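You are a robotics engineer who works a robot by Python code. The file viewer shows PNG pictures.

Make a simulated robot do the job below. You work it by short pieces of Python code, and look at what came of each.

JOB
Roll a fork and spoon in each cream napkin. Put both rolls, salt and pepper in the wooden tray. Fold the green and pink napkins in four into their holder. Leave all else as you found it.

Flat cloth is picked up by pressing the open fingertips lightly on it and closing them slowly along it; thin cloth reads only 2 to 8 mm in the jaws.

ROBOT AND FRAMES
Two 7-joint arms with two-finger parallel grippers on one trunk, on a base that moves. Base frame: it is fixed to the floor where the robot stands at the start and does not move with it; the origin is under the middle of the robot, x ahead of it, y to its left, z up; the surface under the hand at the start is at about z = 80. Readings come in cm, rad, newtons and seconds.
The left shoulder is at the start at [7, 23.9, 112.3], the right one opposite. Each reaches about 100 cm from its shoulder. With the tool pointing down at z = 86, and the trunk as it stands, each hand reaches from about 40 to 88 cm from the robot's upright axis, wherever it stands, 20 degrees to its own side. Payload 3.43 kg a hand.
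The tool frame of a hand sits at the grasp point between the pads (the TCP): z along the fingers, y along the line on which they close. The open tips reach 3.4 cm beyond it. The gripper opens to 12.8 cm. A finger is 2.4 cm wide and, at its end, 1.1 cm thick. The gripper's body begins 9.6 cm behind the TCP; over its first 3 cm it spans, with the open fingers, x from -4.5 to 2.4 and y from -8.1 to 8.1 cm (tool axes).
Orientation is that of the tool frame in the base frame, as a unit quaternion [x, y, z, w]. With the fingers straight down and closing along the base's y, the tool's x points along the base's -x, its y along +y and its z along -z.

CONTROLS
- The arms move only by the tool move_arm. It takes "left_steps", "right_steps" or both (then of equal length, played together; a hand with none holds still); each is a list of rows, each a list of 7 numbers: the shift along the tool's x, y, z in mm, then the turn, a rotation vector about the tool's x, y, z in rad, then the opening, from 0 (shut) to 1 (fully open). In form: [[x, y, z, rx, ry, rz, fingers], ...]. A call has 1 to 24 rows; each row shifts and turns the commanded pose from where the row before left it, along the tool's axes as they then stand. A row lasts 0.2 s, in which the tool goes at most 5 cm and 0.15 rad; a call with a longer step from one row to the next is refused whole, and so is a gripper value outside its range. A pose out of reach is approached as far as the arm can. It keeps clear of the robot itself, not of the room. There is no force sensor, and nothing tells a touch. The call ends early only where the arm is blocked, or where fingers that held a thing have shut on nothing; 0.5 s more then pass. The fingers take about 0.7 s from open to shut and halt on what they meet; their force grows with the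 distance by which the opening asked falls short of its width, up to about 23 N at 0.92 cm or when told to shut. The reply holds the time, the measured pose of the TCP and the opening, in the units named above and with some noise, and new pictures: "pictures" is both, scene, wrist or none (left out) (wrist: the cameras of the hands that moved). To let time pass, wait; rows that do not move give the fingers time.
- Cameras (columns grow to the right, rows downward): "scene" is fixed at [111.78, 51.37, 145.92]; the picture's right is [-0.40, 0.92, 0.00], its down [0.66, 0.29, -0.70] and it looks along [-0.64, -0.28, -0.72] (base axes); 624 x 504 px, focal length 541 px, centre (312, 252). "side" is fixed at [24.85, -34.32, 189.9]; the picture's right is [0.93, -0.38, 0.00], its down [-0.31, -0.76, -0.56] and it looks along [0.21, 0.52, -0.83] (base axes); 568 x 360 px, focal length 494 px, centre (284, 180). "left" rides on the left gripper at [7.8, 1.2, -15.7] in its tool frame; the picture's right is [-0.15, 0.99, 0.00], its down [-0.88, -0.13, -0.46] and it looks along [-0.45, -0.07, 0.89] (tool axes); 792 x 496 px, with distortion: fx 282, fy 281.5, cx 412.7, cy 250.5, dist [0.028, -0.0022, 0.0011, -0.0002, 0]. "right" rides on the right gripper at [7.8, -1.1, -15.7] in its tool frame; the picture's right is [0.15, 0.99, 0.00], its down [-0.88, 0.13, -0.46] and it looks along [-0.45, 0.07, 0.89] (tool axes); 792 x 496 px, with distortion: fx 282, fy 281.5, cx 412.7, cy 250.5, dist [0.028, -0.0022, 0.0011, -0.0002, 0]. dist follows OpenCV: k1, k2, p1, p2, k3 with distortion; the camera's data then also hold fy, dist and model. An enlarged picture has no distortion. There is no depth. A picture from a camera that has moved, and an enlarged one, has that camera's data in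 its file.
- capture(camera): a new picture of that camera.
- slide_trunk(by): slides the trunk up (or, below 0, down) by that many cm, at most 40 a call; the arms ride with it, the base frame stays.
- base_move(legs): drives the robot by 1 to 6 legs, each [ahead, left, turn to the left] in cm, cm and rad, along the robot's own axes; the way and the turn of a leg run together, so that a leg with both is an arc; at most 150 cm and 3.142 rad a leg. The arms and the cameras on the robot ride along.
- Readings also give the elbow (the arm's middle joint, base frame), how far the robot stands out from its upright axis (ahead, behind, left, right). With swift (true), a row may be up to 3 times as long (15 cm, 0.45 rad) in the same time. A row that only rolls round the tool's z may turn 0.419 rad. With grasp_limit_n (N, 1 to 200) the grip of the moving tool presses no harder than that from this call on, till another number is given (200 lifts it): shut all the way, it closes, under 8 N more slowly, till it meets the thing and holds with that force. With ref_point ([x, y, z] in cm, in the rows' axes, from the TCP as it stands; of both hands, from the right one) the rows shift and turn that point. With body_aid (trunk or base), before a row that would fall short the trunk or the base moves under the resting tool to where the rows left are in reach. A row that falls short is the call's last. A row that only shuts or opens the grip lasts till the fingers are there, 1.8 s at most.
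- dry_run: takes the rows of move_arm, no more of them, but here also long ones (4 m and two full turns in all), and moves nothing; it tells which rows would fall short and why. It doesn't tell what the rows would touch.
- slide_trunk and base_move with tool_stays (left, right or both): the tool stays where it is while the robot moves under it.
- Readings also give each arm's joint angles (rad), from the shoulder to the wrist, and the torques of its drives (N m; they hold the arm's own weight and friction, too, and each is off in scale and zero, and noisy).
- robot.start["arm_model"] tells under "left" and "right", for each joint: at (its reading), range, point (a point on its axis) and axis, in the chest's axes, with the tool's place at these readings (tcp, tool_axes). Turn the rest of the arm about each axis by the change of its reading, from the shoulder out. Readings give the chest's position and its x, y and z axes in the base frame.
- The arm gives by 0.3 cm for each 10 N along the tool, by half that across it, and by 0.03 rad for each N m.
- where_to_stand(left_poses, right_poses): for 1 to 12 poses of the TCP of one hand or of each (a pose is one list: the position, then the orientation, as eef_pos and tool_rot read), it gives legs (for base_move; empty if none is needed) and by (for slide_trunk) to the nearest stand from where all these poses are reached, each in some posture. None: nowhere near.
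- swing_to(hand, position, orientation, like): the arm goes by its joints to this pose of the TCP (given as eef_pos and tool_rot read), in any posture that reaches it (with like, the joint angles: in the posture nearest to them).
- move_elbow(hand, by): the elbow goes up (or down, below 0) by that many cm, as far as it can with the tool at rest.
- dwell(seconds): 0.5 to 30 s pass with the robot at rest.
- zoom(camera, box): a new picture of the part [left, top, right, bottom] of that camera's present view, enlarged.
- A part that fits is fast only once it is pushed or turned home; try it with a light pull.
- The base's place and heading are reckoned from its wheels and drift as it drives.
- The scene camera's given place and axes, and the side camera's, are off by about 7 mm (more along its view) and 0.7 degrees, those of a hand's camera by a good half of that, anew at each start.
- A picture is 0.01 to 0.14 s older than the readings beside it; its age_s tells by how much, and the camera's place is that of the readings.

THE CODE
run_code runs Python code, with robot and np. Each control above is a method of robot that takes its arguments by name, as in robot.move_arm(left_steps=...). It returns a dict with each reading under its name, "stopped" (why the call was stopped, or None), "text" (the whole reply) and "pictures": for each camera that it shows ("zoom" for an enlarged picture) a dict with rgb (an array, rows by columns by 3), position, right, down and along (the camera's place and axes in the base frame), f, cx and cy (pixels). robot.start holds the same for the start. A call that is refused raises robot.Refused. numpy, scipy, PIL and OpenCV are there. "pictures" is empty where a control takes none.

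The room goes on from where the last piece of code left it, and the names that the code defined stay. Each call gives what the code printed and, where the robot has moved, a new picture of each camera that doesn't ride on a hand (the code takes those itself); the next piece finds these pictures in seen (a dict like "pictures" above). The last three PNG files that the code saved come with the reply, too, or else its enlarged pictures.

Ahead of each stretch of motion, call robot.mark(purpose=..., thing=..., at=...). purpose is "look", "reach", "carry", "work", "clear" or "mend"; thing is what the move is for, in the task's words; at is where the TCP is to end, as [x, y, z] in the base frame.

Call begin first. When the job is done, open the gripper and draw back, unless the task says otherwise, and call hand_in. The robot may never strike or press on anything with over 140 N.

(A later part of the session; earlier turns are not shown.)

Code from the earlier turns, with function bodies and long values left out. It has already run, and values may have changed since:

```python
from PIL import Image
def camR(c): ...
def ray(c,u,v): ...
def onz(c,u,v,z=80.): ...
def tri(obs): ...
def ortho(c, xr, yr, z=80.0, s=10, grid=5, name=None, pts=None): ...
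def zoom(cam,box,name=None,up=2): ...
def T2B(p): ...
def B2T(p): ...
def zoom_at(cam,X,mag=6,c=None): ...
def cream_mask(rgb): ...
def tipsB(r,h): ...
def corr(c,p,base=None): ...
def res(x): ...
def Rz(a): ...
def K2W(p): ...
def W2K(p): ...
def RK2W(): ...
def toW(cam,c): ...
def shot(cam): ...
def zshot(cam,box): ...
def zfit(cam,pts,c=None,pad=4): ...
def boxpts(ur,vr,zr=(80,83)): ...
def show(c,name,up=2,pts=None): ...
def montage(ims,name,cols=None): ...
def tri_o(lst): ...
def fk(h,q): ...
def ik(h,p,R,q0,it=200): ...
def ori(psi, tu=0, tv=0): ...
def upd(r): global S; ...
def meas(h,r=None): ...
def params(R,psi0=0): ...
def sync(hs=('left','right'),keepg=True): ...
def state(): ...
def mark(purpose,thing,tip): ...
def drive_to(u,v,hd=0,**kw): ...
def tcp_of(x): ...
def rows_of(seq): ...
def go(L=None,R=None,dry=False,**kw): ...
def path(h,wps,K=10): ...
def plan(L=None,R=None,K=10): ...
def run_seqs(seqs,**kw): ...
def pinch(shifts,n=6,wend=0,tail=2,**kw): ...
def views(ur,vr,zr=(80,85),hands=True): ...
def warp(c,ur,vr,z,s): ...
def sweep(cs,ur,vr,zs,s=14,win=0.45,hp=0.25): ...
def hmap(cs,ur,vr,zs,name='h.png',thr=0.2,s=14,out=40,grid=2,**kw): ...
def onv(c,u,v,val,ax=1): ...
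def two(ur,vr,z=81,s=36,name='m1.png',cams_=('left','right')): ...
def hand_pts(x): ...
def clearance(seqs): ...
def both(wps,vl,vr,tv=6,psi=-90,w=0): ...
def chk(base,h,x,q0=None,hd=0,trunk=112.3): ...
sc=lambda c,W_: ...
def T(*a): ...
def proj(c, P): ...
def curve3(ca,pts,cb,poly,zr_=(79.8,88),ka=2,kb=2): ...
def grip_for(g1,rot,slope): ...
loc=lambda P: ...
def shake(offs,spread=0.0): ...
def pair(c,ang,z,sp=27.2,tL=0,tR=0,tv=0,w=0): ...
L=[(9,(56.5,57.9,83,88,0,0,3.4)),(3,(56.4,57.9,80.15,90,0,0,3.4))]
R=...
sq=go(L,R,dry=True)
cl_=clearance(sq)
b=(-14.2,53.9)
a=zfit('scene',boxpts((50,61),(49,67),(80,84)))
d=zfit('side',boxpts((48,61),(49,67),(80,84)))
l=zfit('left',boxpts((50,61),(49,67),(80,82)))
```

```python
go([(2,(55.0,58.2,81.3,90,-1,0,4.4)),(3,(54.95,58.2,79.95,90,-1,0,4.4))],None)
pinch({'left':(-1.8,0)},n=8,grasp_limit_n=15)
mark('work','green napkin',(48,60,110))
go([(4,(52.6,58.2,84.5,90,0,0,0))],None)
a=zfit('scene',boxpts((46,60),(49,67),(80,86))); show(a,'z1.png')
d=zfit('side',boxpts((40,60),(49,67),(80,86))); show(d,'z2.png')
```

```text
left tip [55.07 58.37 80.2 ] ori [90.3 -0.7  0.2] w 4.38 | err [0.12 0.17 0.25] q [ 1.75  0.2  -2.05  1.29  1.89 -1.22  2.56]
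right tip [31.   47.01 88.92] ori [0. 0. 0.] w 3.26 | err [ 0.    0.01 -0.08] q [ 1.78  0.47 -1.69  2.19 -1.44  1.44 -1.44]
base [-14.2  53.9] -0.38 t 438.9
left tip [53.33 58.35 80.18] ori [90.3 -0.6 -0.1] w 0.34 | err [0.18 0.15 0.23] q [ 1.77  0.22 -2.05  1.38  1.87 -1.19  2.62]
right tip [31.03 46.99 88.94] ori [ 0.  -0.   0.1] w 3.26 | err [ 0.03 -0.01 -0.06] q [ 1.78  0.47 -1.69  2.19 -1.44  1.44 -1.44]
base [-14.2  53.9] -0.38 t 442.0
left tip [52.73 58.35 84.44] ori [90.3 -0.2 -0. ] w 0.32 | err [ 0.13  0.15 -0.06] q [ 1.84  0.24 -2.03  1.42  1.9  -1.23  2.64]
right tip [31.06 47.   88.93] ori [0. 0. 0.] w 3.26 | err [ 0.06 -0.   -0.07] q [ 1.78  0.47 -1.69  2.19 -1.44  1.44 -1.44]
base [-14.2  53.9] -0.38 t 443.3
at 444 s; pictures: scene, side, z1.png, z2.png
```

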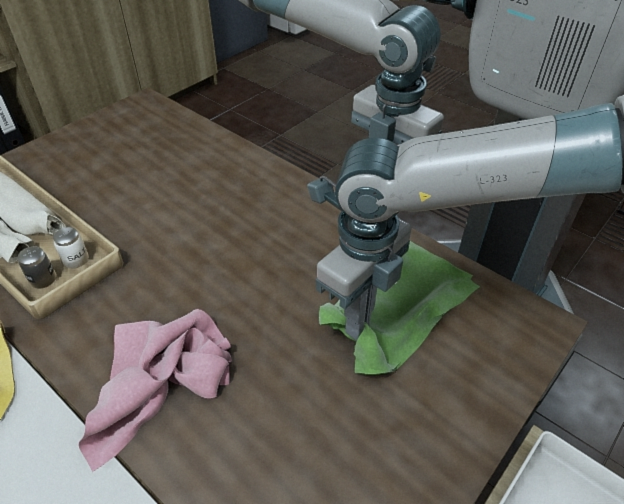

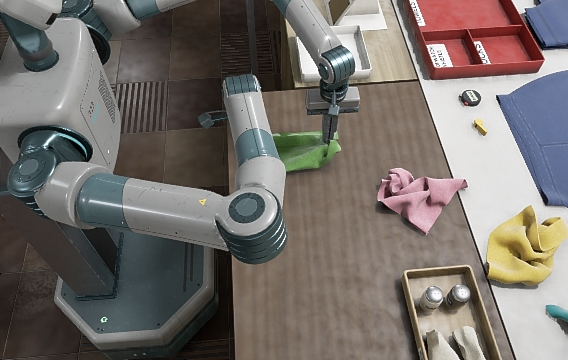

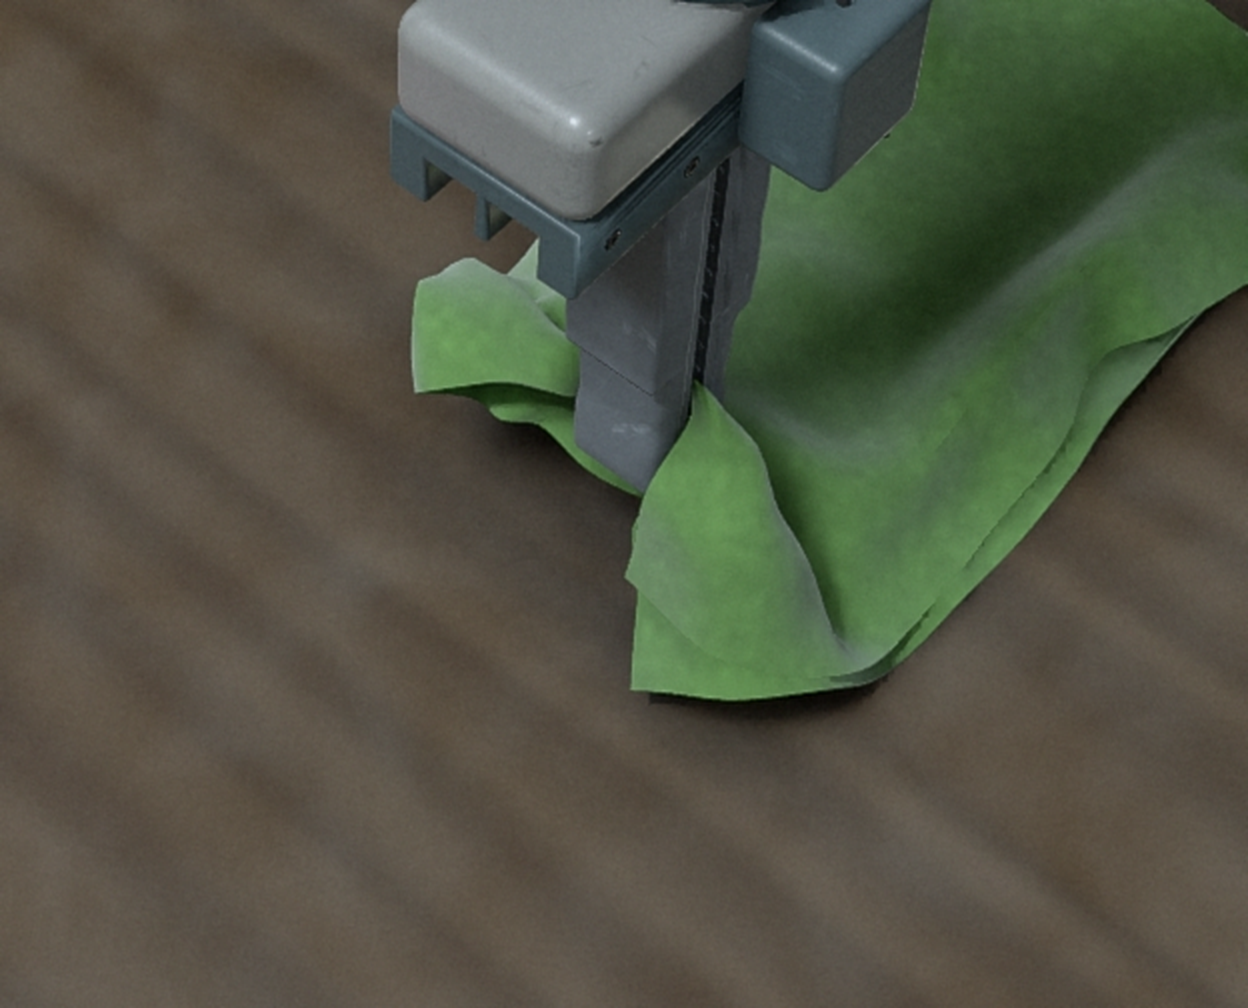

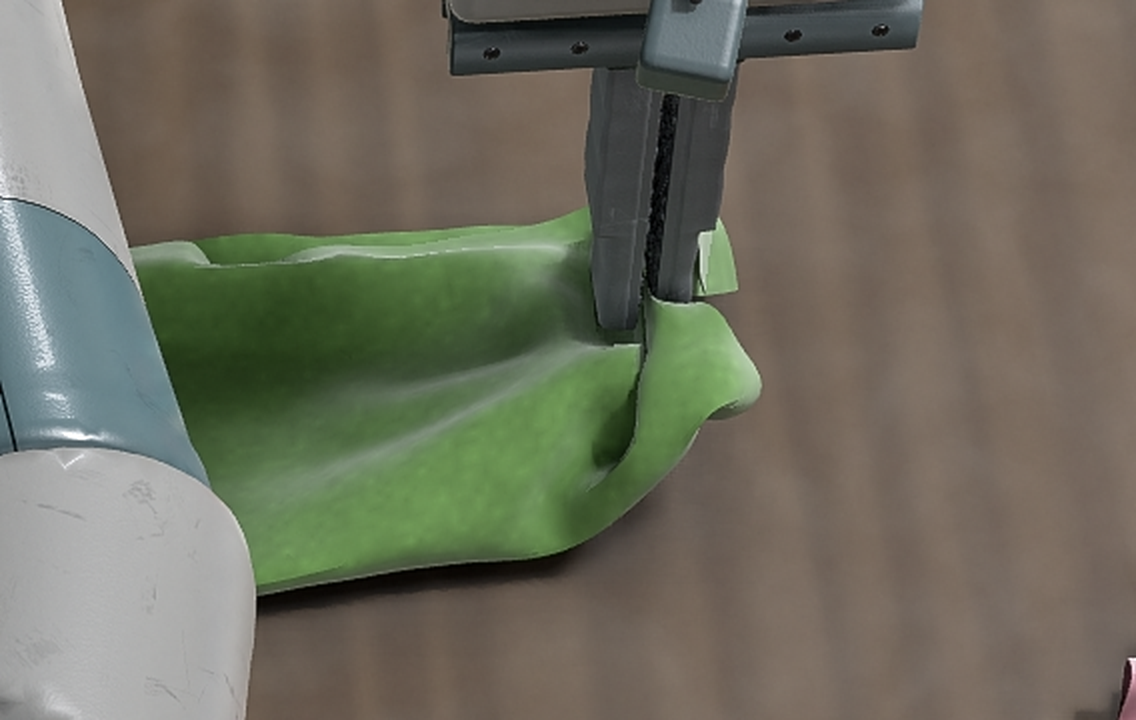

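```python
L=[(5,(47,59,97,90,0,0,0)),(4,(47.5,66,108.5,90,0,0,0)),(5,(56,84,112,90,4,0,0)),(5,(64.5,95.6,110.5,90,8,0,0))]
R=[(8,(40,32,95,0,0,0,3.4))]
sq=go(L,R,dry=True); cl_=clearance(sq); print(cl_)
if cl_.min()>3:
    mark('carry','green napkin',(64.5,95.6,110.5)); go(L,R)
    d=zfit('side',boxpts((48,72),(85,106),(80,112))); show(d,'z2.png')
    cl=shot('left'); show(cl,'z1.png',1.5)
    cr=shot('right'); show(cr,'z3.png',1.5)
```

```text
left rows 20 max step 43.7 0.017
right rows 20 max step 26.2 0.0
every row is in reach
[10.9  8.9  7.3  6.9  5.8  6.5  8.3 11.6 15.  17.7 20.1 23.4 27.3 31.4
 35.2 38.3 41.1 43.7 46.2 48.2 49.9]
left tip [ 64.58  95.71 110.57] ori [90.1  8.1  0. ] w 0.32 | err [0.08 0.11 0.07] q [ 2.04  0.54 -1.92  0.7   1.88 -1.67  1.7 ]
right tip [40.04 32.03 94.93] ori [0. 0. 0.] w 3.26 | err [ 0.04  0.03 -0.07] q [ 1.86  0.78 -1.68  1.99 -1.35  1.58 -1.94]
base [-14.2  53.9] -0.38 t 449.3
at 450 s; pictures: scene, side, z2.png, z1.png, z3.png
```

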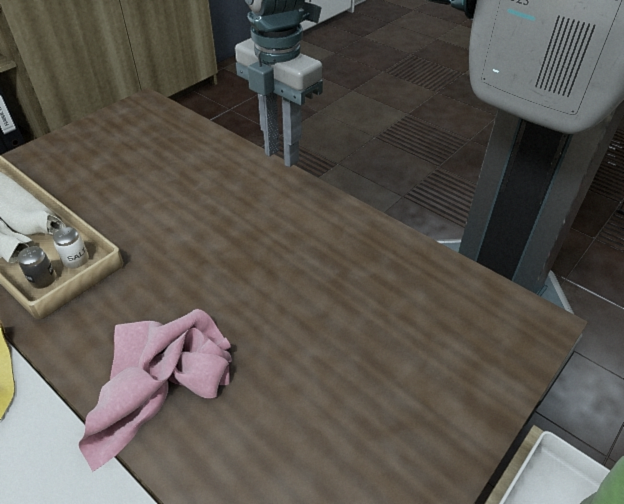

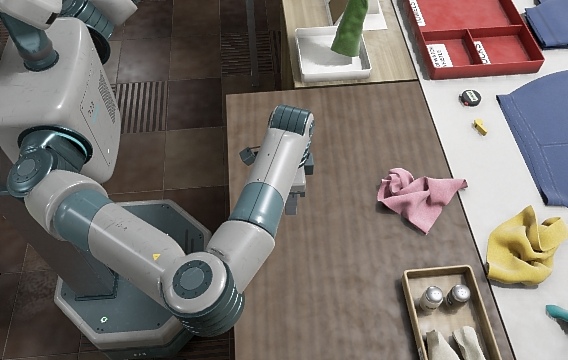

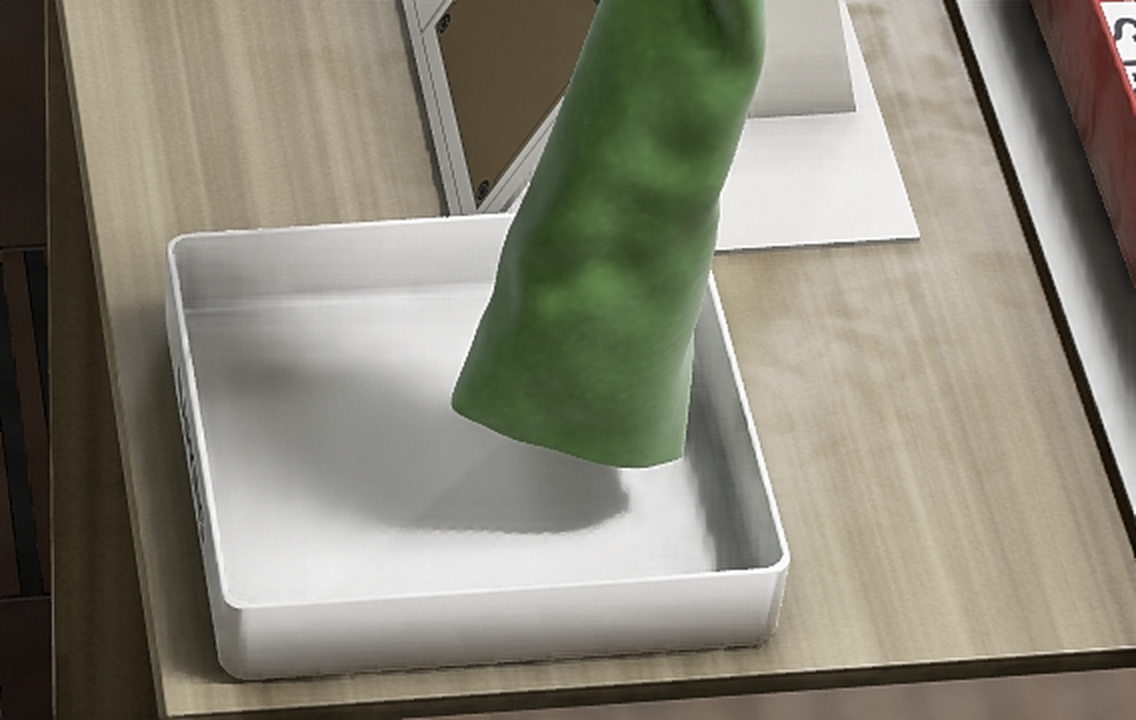

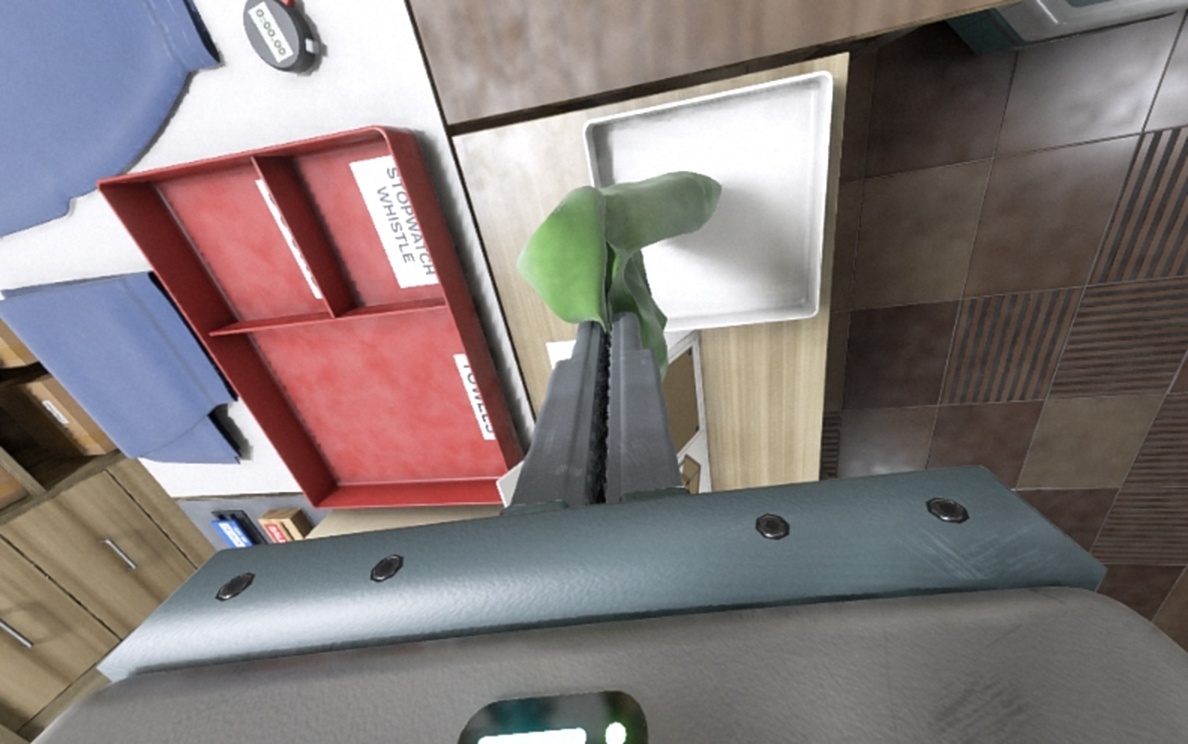

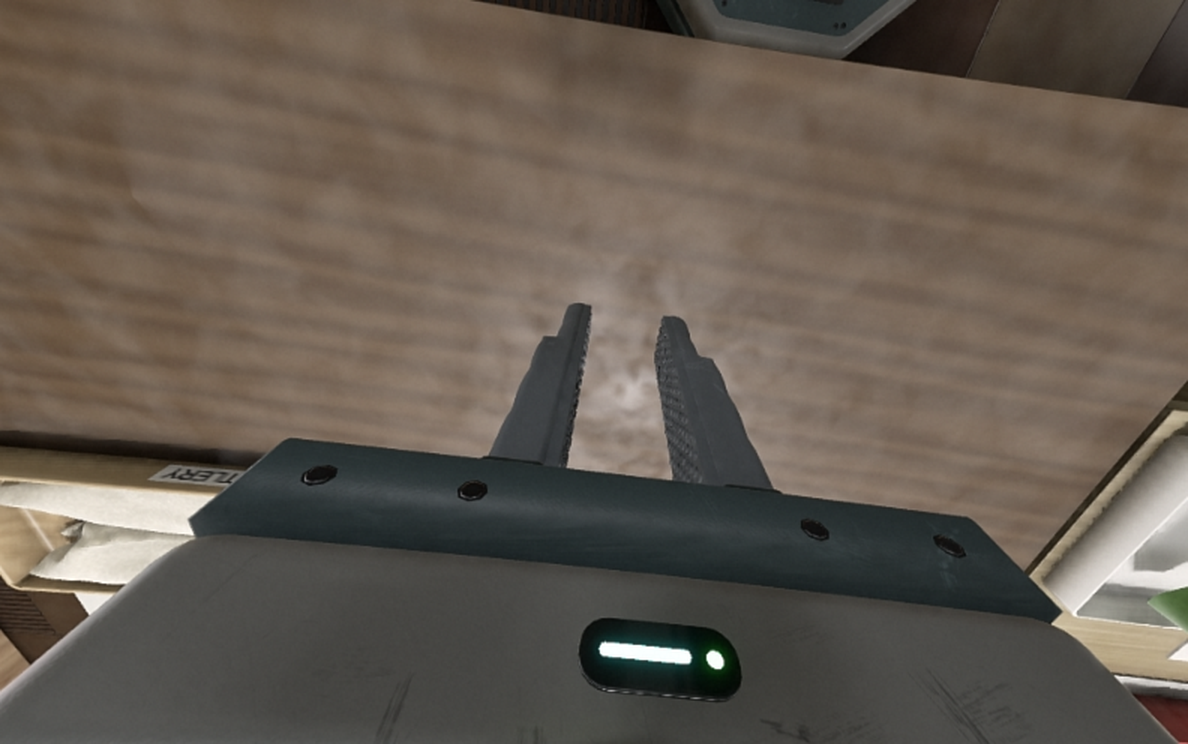

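```python
l=zshot('left',[320,90,520,270]); show(l,'z1.png')
a=zshot('scene',[500,400,624,504]); show(a,'z2.png',1.2)
r=zshot('right',[660,290,792,496]); show(r,'z3.png',1.5)
print(l['rgb'].shape,a['rgb'].shape,r['rgb'].shape)
```

```text
(498, 792, 3) (504, 624, 3) (498, 792, 3)
at 450 s; pictures: z1.png, z2.png, z3.png
```

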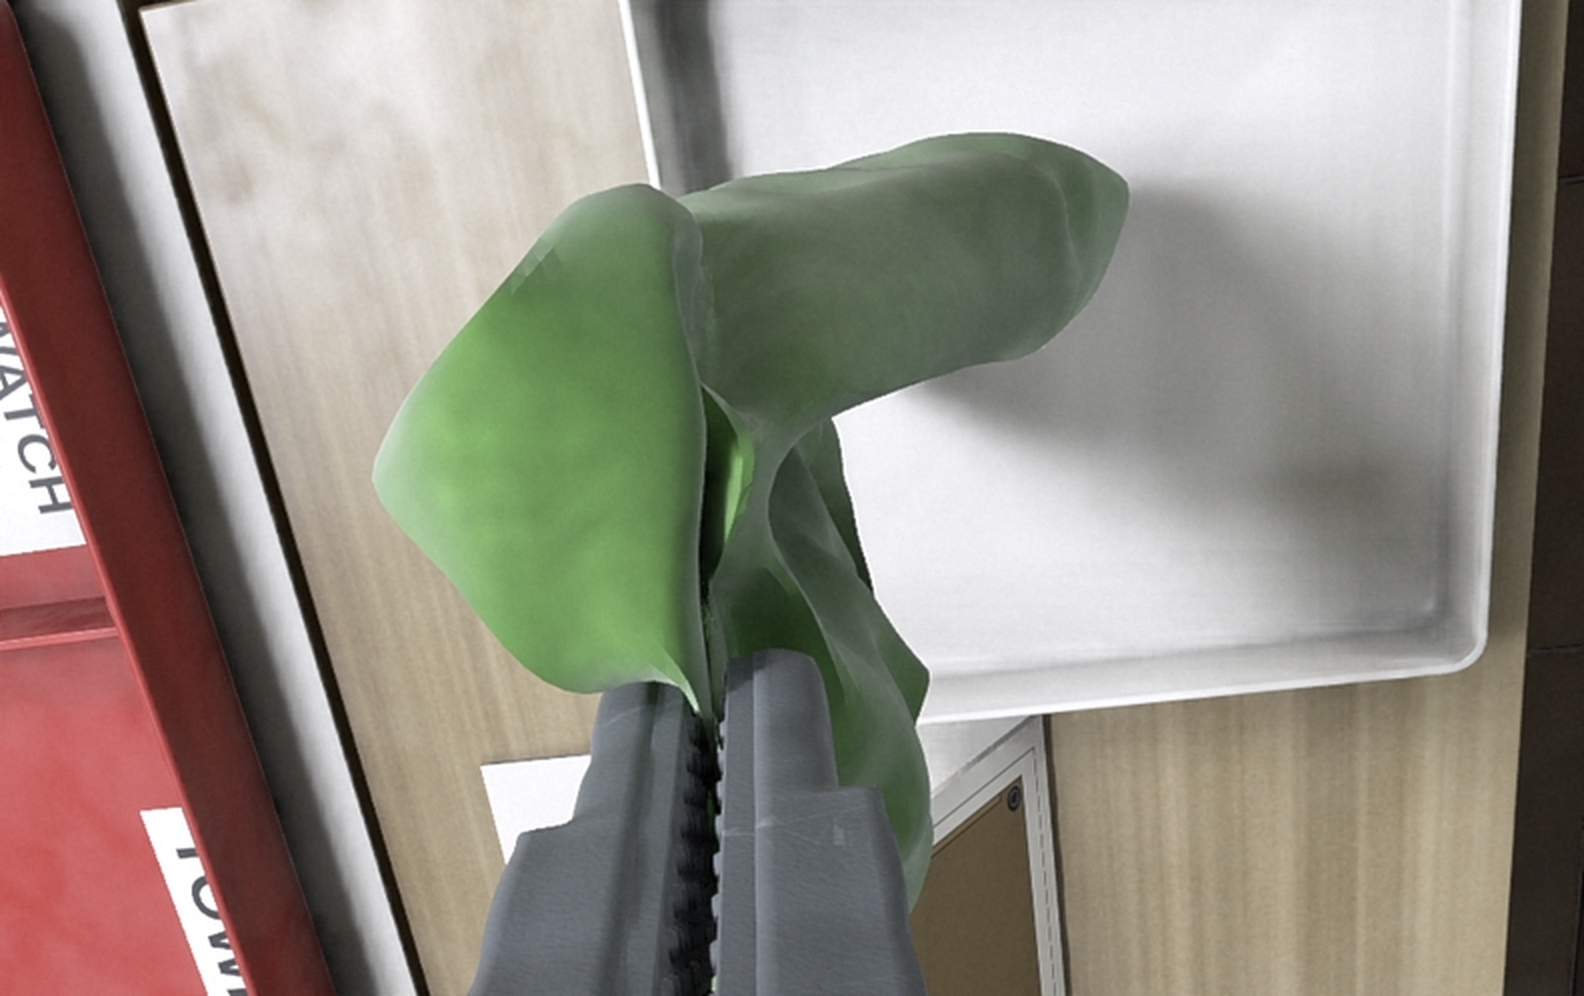

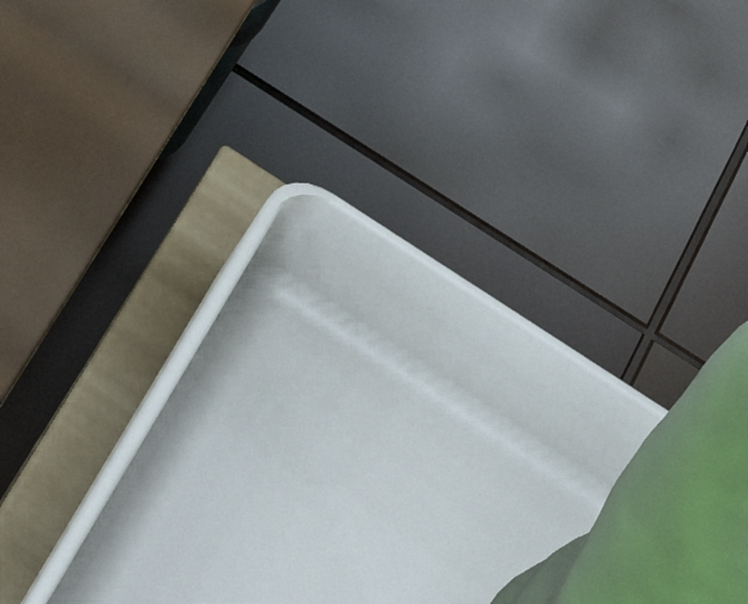

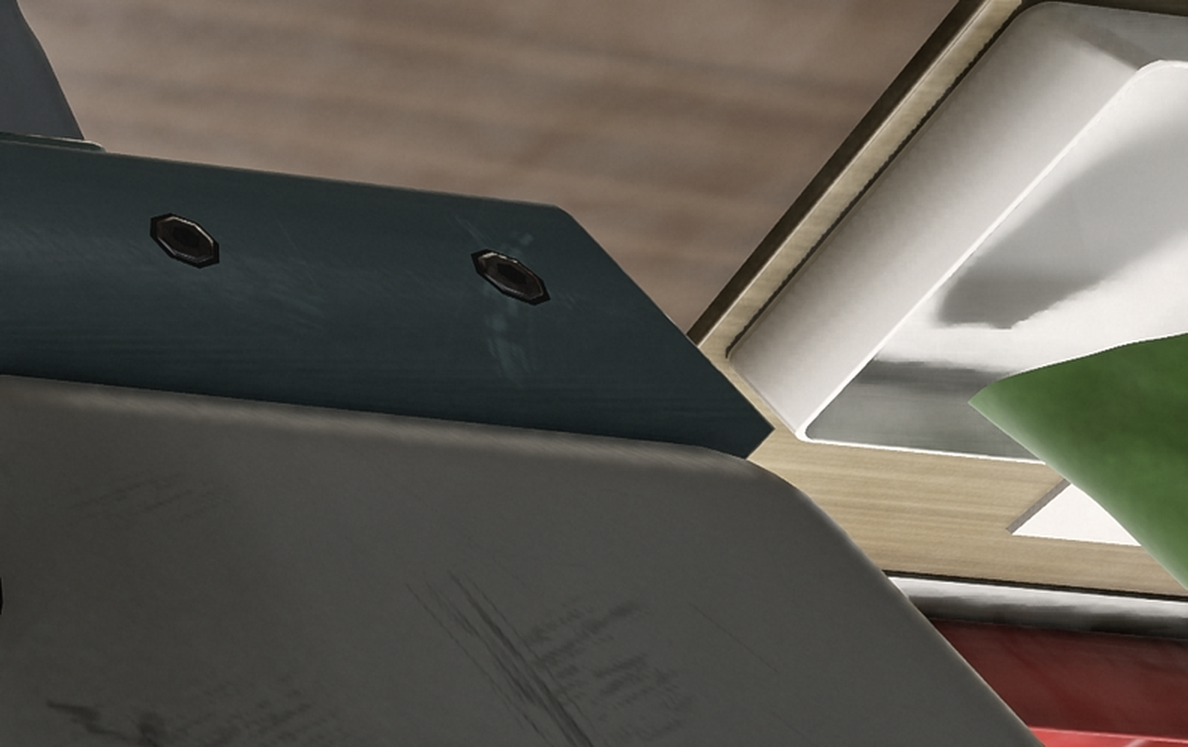

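```python
print(T((l,1130,190),(d,452,405)), tri([(l,1130/2,190/2),(r,970/1.5,402/1.5)]))
poly=[(452,405),(480,425),(520,441),(580,458),(630,467),(660,464),(685,457)]
e=curve3(l,[(1080,158),(990,133),(900,148),(800,173)],d,poly,(83,92))
for tu in (30,45,60,75):
    for p in [(65,95.6,108),(57,95.6,100),(51,95.6,93)]:
        chk(b,'left',p+(90,tu,0,0))
```

```text
(array([57.7 , 92.06, 86.87]), array([0.16, 0.16])) (array([60.97784712, 90.00102687, 85.86163747]), array([4.11, 4.11]))
(1080, 158) [58.66 91.27 86.6 ] 0.4
(990, 133) [60.73 90.45 86.1 ] 0.4
(900, 148) [62.96 90.53 85.1 ] 0.2
(800, 173) [65.6  90.78 84.4 ] 0.4
(-14.2, 53.9) left (65, 95.6, 108, 90, 30, 0, 0) [ 2.09  0.84 -1.94  1.34  1.66 -1.21  2.05] err 0.0 0.0 elbow [ 20. 107. 127.]
(-14.2, 53.9) left (57, 95.6, 100, 90, 30, 0, 0) [ 2.08  1.04 -2.    1.73  1.49 -1.14  2.28] err 0.0 0.0 elbow [ 14. 113. 123.]
(-14.2, 53.9) left (51, 95.6, 93, 90, 30, 0, 0) [ 2.03  1.17 -2.05  1.97  1.32 -1.09  2.44] err 0.0 0.0 elbow [ 10. 116. 120.]
(-14.2, 53.9) left (65, 95.6, 108, 90, 45, 0, 0) [ 2.1   0.98 -1.97  1.61  1.37 -0.97  2.3 ] err 0.0 0.0 elbow [ 16. 111. 125.]
(-14.2, 53.9) left (57, 95.6, 100, 90, 45, 0, 0) [ 2.06  1.16 -2.02  1.94  1.14 -0.97  2.52] err 0.0 0.0 elbow [ 10. 116. 121.]
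(-14.2, 53.9) left (51, 95.6, 93, 90, 45, 0, 0) [ 1.98  1.28 -2.07  2.14  0.92 -0.95  2.67] err 0.0 0.0 elbow [  7. 118. 117.]
(-14.2, 53.9) left (65, 95.6, 108, 90, 60, 0, 0) [ 2.05  1.09 -1.98  1.81  0.94 -0.81  2.61] err 0.0 0.0 elbow [ 13. 114. 122.]
(-14.2, 53.9) left (57, 95.6, 100, 90, 60, 0, 0) [ 1.95  1.26 -2.01  2.09  0.67 -0.86  2.81] err 0.0 0.0 elbow [  8. 117. 117.]
(-14.2, 53.9) left (51, 95.6, 93, 90, 60, 0, 0) [ 1.83  1.36 -2.06  2.25  0.4  -0.87  2.98] err 0.0 0.0 elbow [  4. 119. 114.]
(-14.2, 53.9) left (65, 95.6, 108, 90, 75, 0, 0) [ 1.86  1.17 -1.88  1.92  0.4  -0.75  2.97] err 0.0 0.0 elbow [ 12. 116. 117.]
(-14.2, 53.9) left (57, 95.6, 100, 90, 75, 0, 0) [ 1.29  1.32 -1.41  2.16  0.18 -0.85  2.98] err 0.0 0.0 elbow [  6. 118. 109.]
(-14.2, 53.9) left (51, 95.6, 93, 90, 75, 0, 0) [ 0.47  1.33 -0.74  2.28 -0.02 -0.86  2.98] err 0.0 0.0 elbow [  0. 119. 103.]
at 450 s; pictures: none, as the robot has not moved
```

```python
mark('work','green napkin',(65,95.6,110))
go([(6,(65,95.6,110,90,52,0,0))],None)
d=zfit('side',boxpts((48,72),(85,106),(80,112))); show(d,'z2.png')
cl=shot('left'); show(cl,'z1.png',1.5)
```

```text
left tip [ 65.    95.7  110.06] ori [89.8 52.2 -0.1] w 0.32 | err [-0.    0.1   0.06] q [ 2.15  1.03 -2.    1.72  1.24 -0.91  2.41]
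right tip [40.05 32.05 94.92] ori [ 0.   0.  -0.1] w 3.26 | err [ 0.05  0.05 -0.08] q [ 1.86  0.78 -1.68  1.99 -1.35  1.58 -1.95]
base [-14.2  53.9] -0.38 t 452.2
at 453 s; pictures: scene, side, z2.png, z1.png
```

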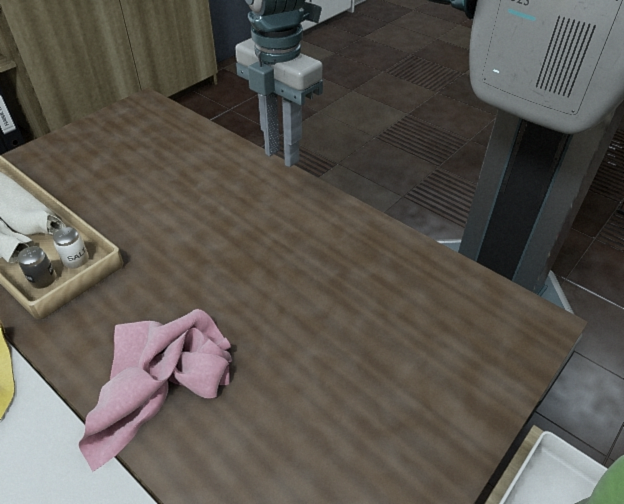

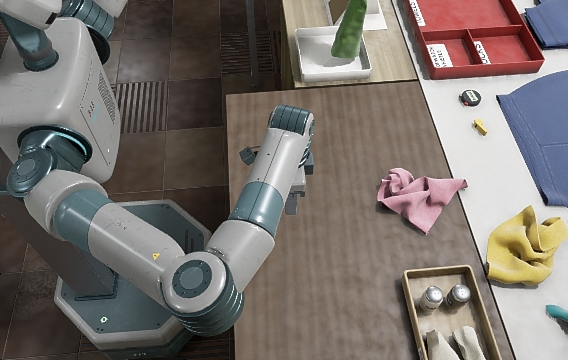

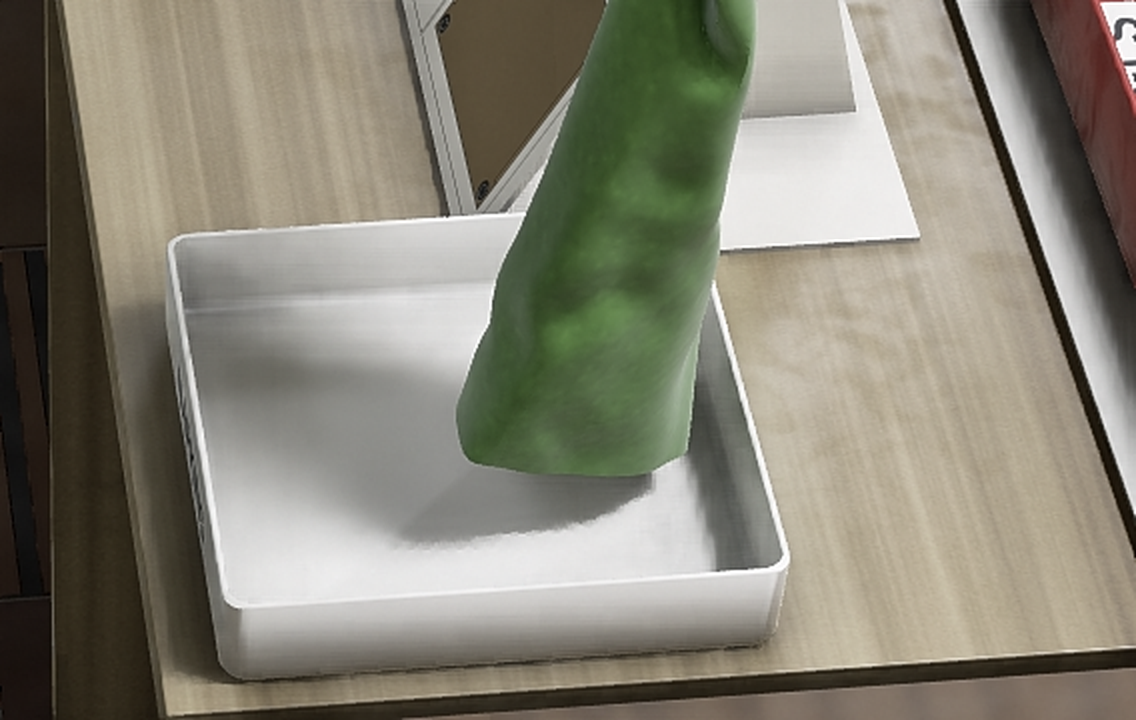

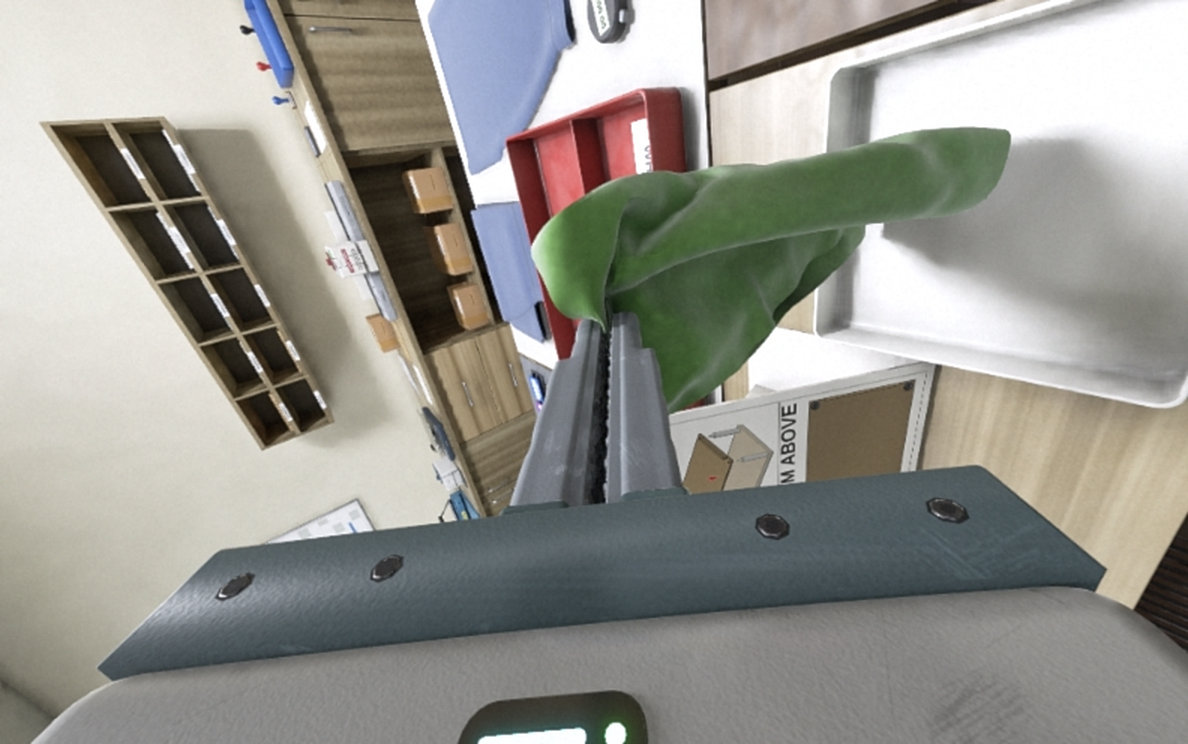

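```python
l=zshot('left',[330,50,720,300]); show(l,'z1.png')
for z in (84.5,85.5,86.5):
    print(z,[onz(cl,x/1.5,y/1.5,z).round(1) for x,y in [(863,232),(1008,132),(995,190),(950,215)]])
```

```text
84.5 [array([65.8, 96.5, 84.5]), array([58.5, 90.8, 84.5]), array([58.4, 93.9, 84.5]), array([60.4, 95.3, 84.5])]
85.5 [array([65.4, 96.3, 85.5]), array([58.2, 90.7, 85.5]), array([58.2, 93.7, 85.5]), array([60.1, 95.1, 85.5])]
86.5 [array([64.9, 96. , 86.5]), array([58. , 90.6, 86.5]), array([57.9, 93.6, 86.5]), array([59.8, 94.9, 86.5])]
at 453 s; pictures: z1.png
```

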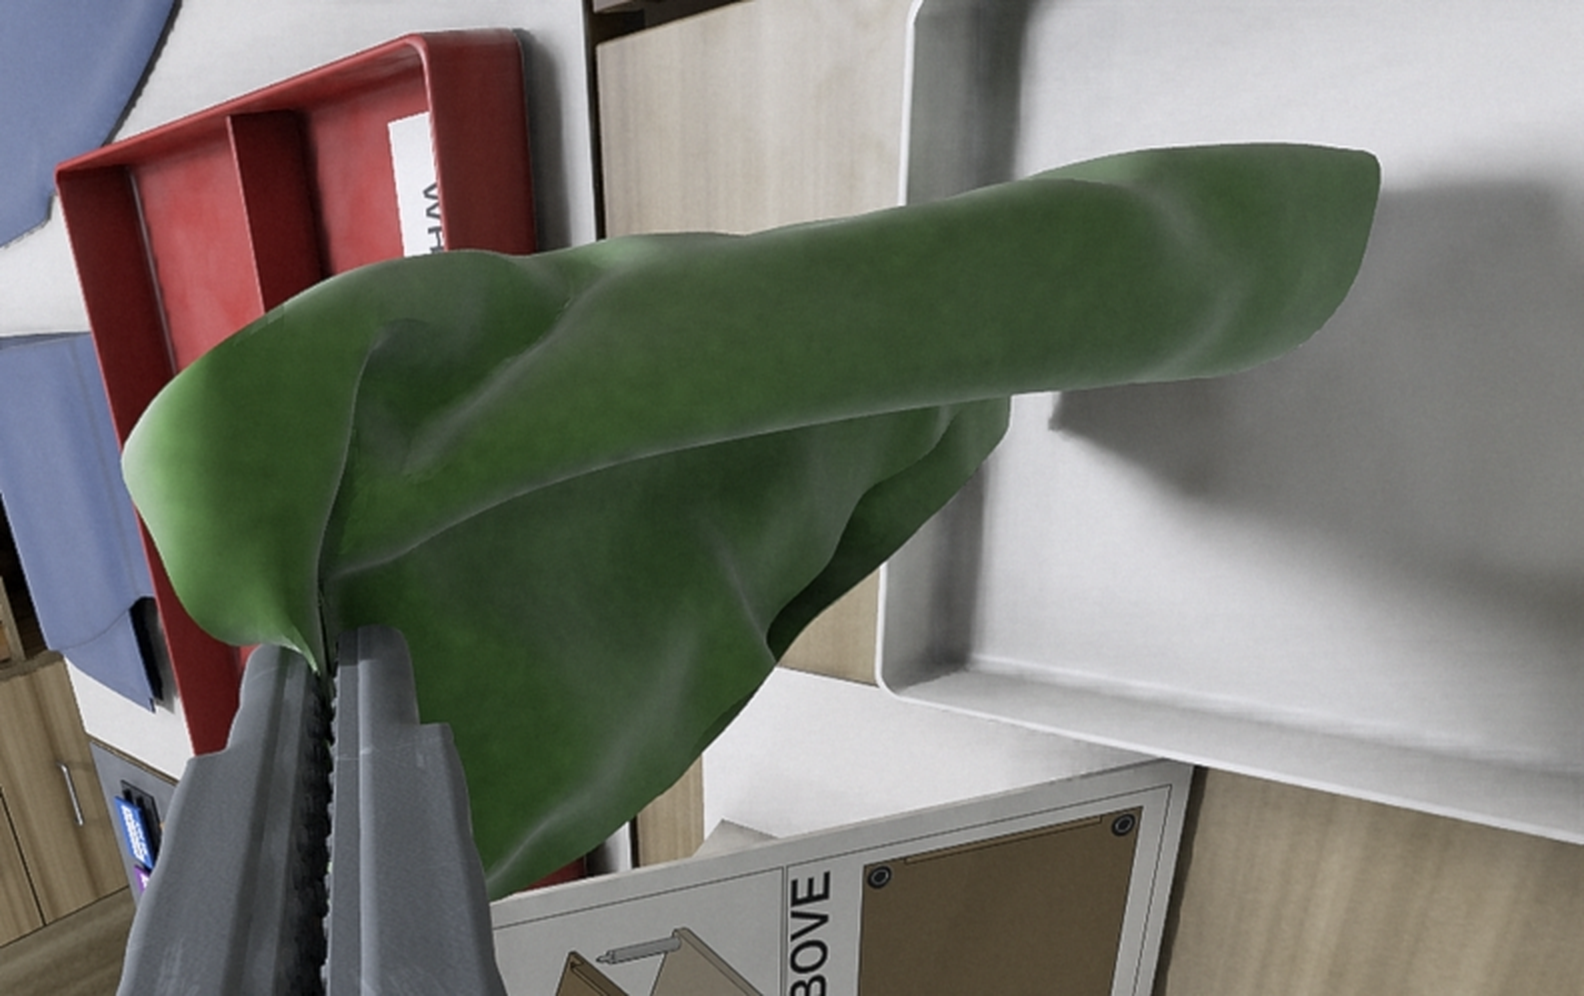

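```python
L=[(3,(63,92,112,86,38,0,0)),(5,(57,72,112,68,12,0,0)),(5,(53.5,52,108,52,0,0,0)),(3,(53.5,56,103.5,48,0,0,0)),(5,(54.5,67,94.5,26,0,0,0)),(5,(57,77.5,88.5,4,0,8,0))]
sq=go(L,None,dry=True); cl_=clearance(sq); print(cl_)
if cl_.min()>2.5:
    mark('mend','green napkin',(57,77.5,88.5)); go(L,None)
    cs=zfit('scene',boxpts((44,68),(50,82),(80,90))); show(cs,'z1.png')
    d=zfit('side',boxpts((44,68),(50,82),(80,90))); show(d,'z2.png')
    cl=shot('left'); show(cl,'z3.png',1.5)
```

```text
left rows 27 max step 45.0 0.118
every row is in reach
[45.5 45.3 44.4 43.3 41.4 38.5 35.  30.9 26.7 22.6 18.4 14.2 10.3  7.6
  7.   7.7  9.1 10.6 12.  13.  14.9 17.4 20.1 22.6 24.9 26.9 28.3 29.7]
left tip [57.08 77.57 88.55] ori [3.8 0.1 8.1] w 0.31 | err [0.08 0.07 0.05] q [ 1.84  0.49 -1.97  1.36  1.76 -1.46  0.88]
right tip [40.03 31.98 94.92] ori [0. 0. 0.] w 3.26 | err [ 0.03 -0.02 -0.08] q [ 1.86  0.78 -1.68  1.99 -1.35  1.58 -1.94]
base [-14.2  53.9] -0.38 t 459.8
at 460 s; pictures: scene, side, z1.png, z2.png, z3.png
```

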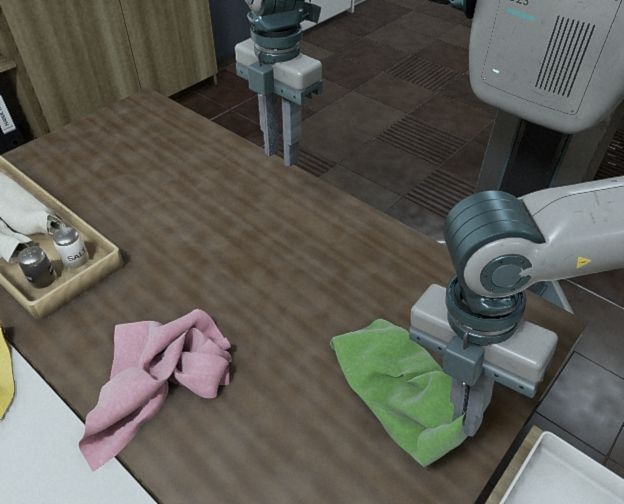

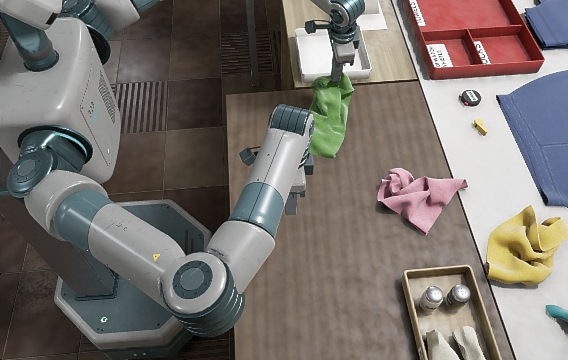

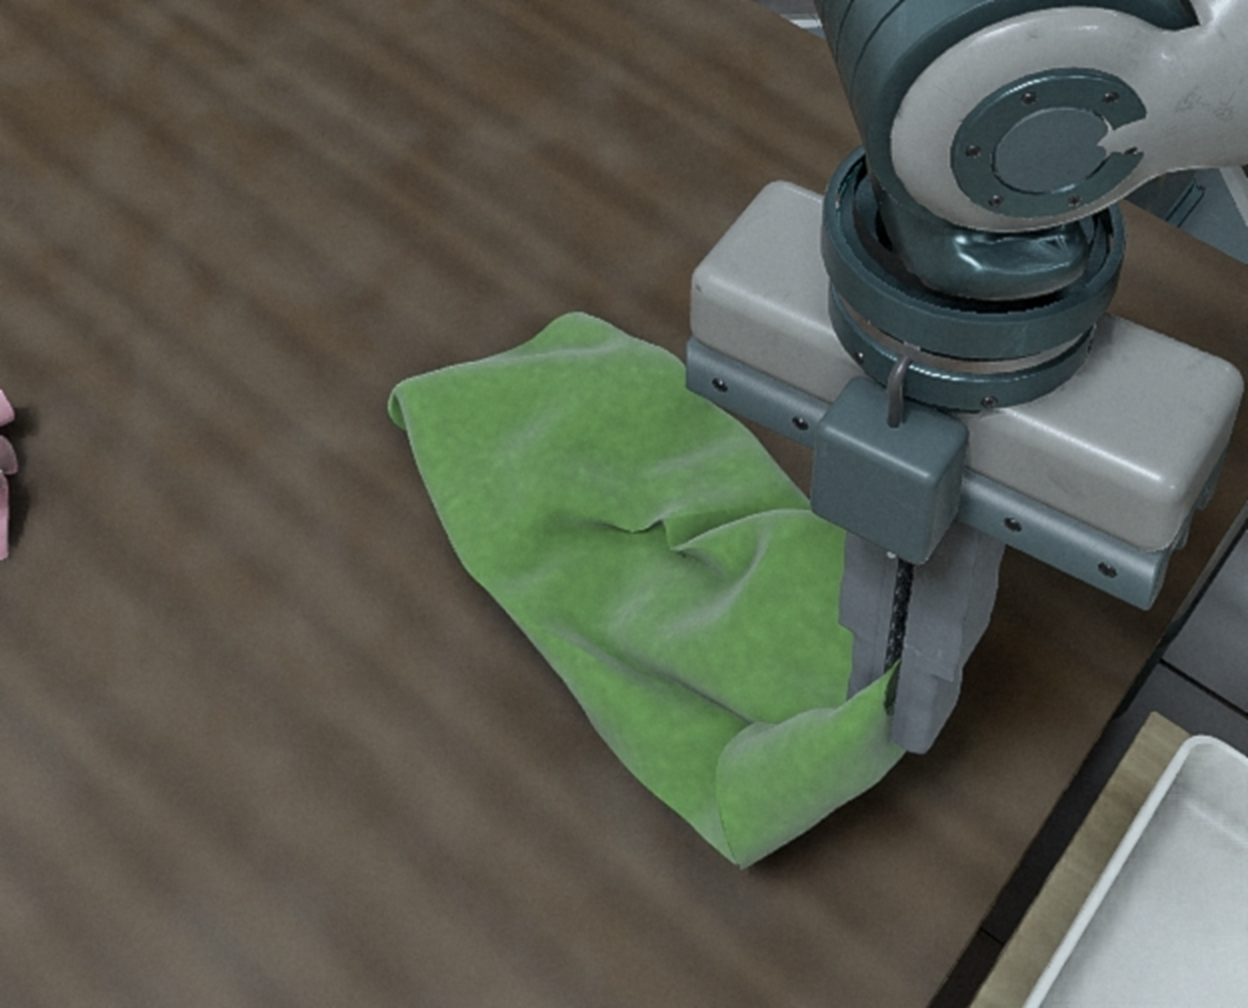

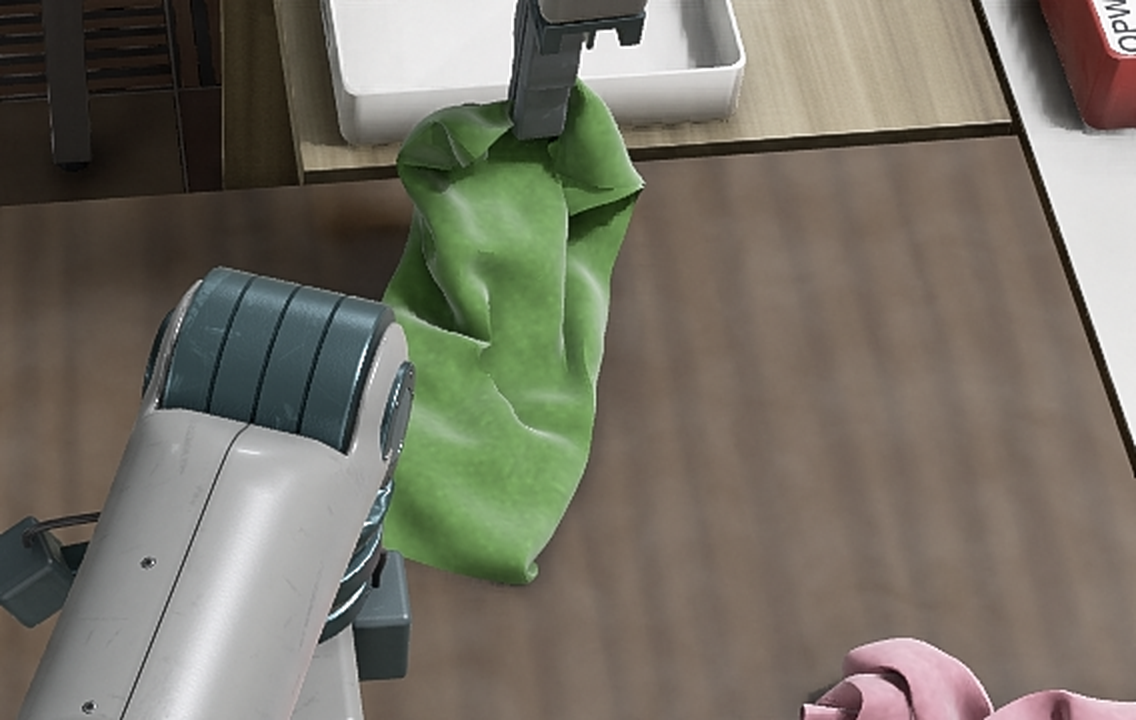

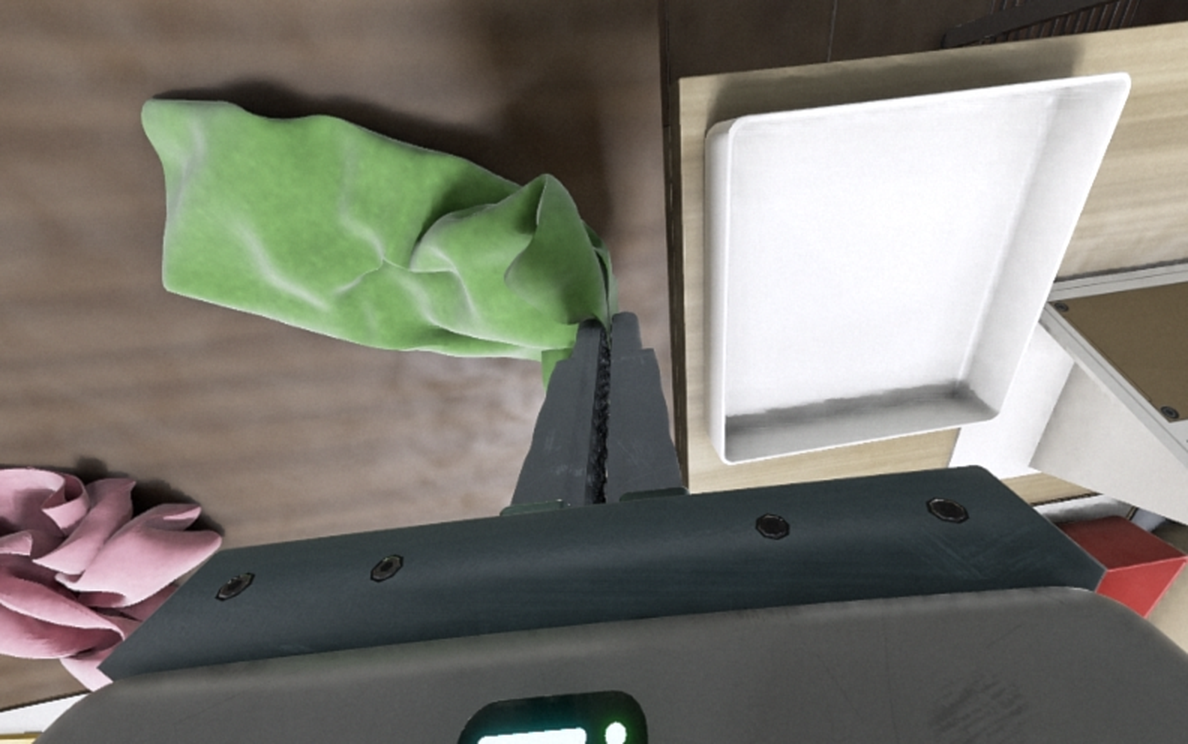

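```python
l=zfit('left',boxpts((42,64),(50,80),(80,84)))
montage([ortho(cs,(40,68),(48,82),z=80.8,s=22,grid=2),ortho(l,(40,68),(48,82),z=80.8,s=22,grid=2)],'z1.png')
r=zfit('right',boxpts((42,60),(50,72),(80,84))); show(r,'z2.png',1.5)
a=zfit('scene',boxpts((44,60),(52,62),(80,83))); show(a,'z3.png')
```

```text
at 460 s; pictures: z1.png, z2.png, z3.png
```

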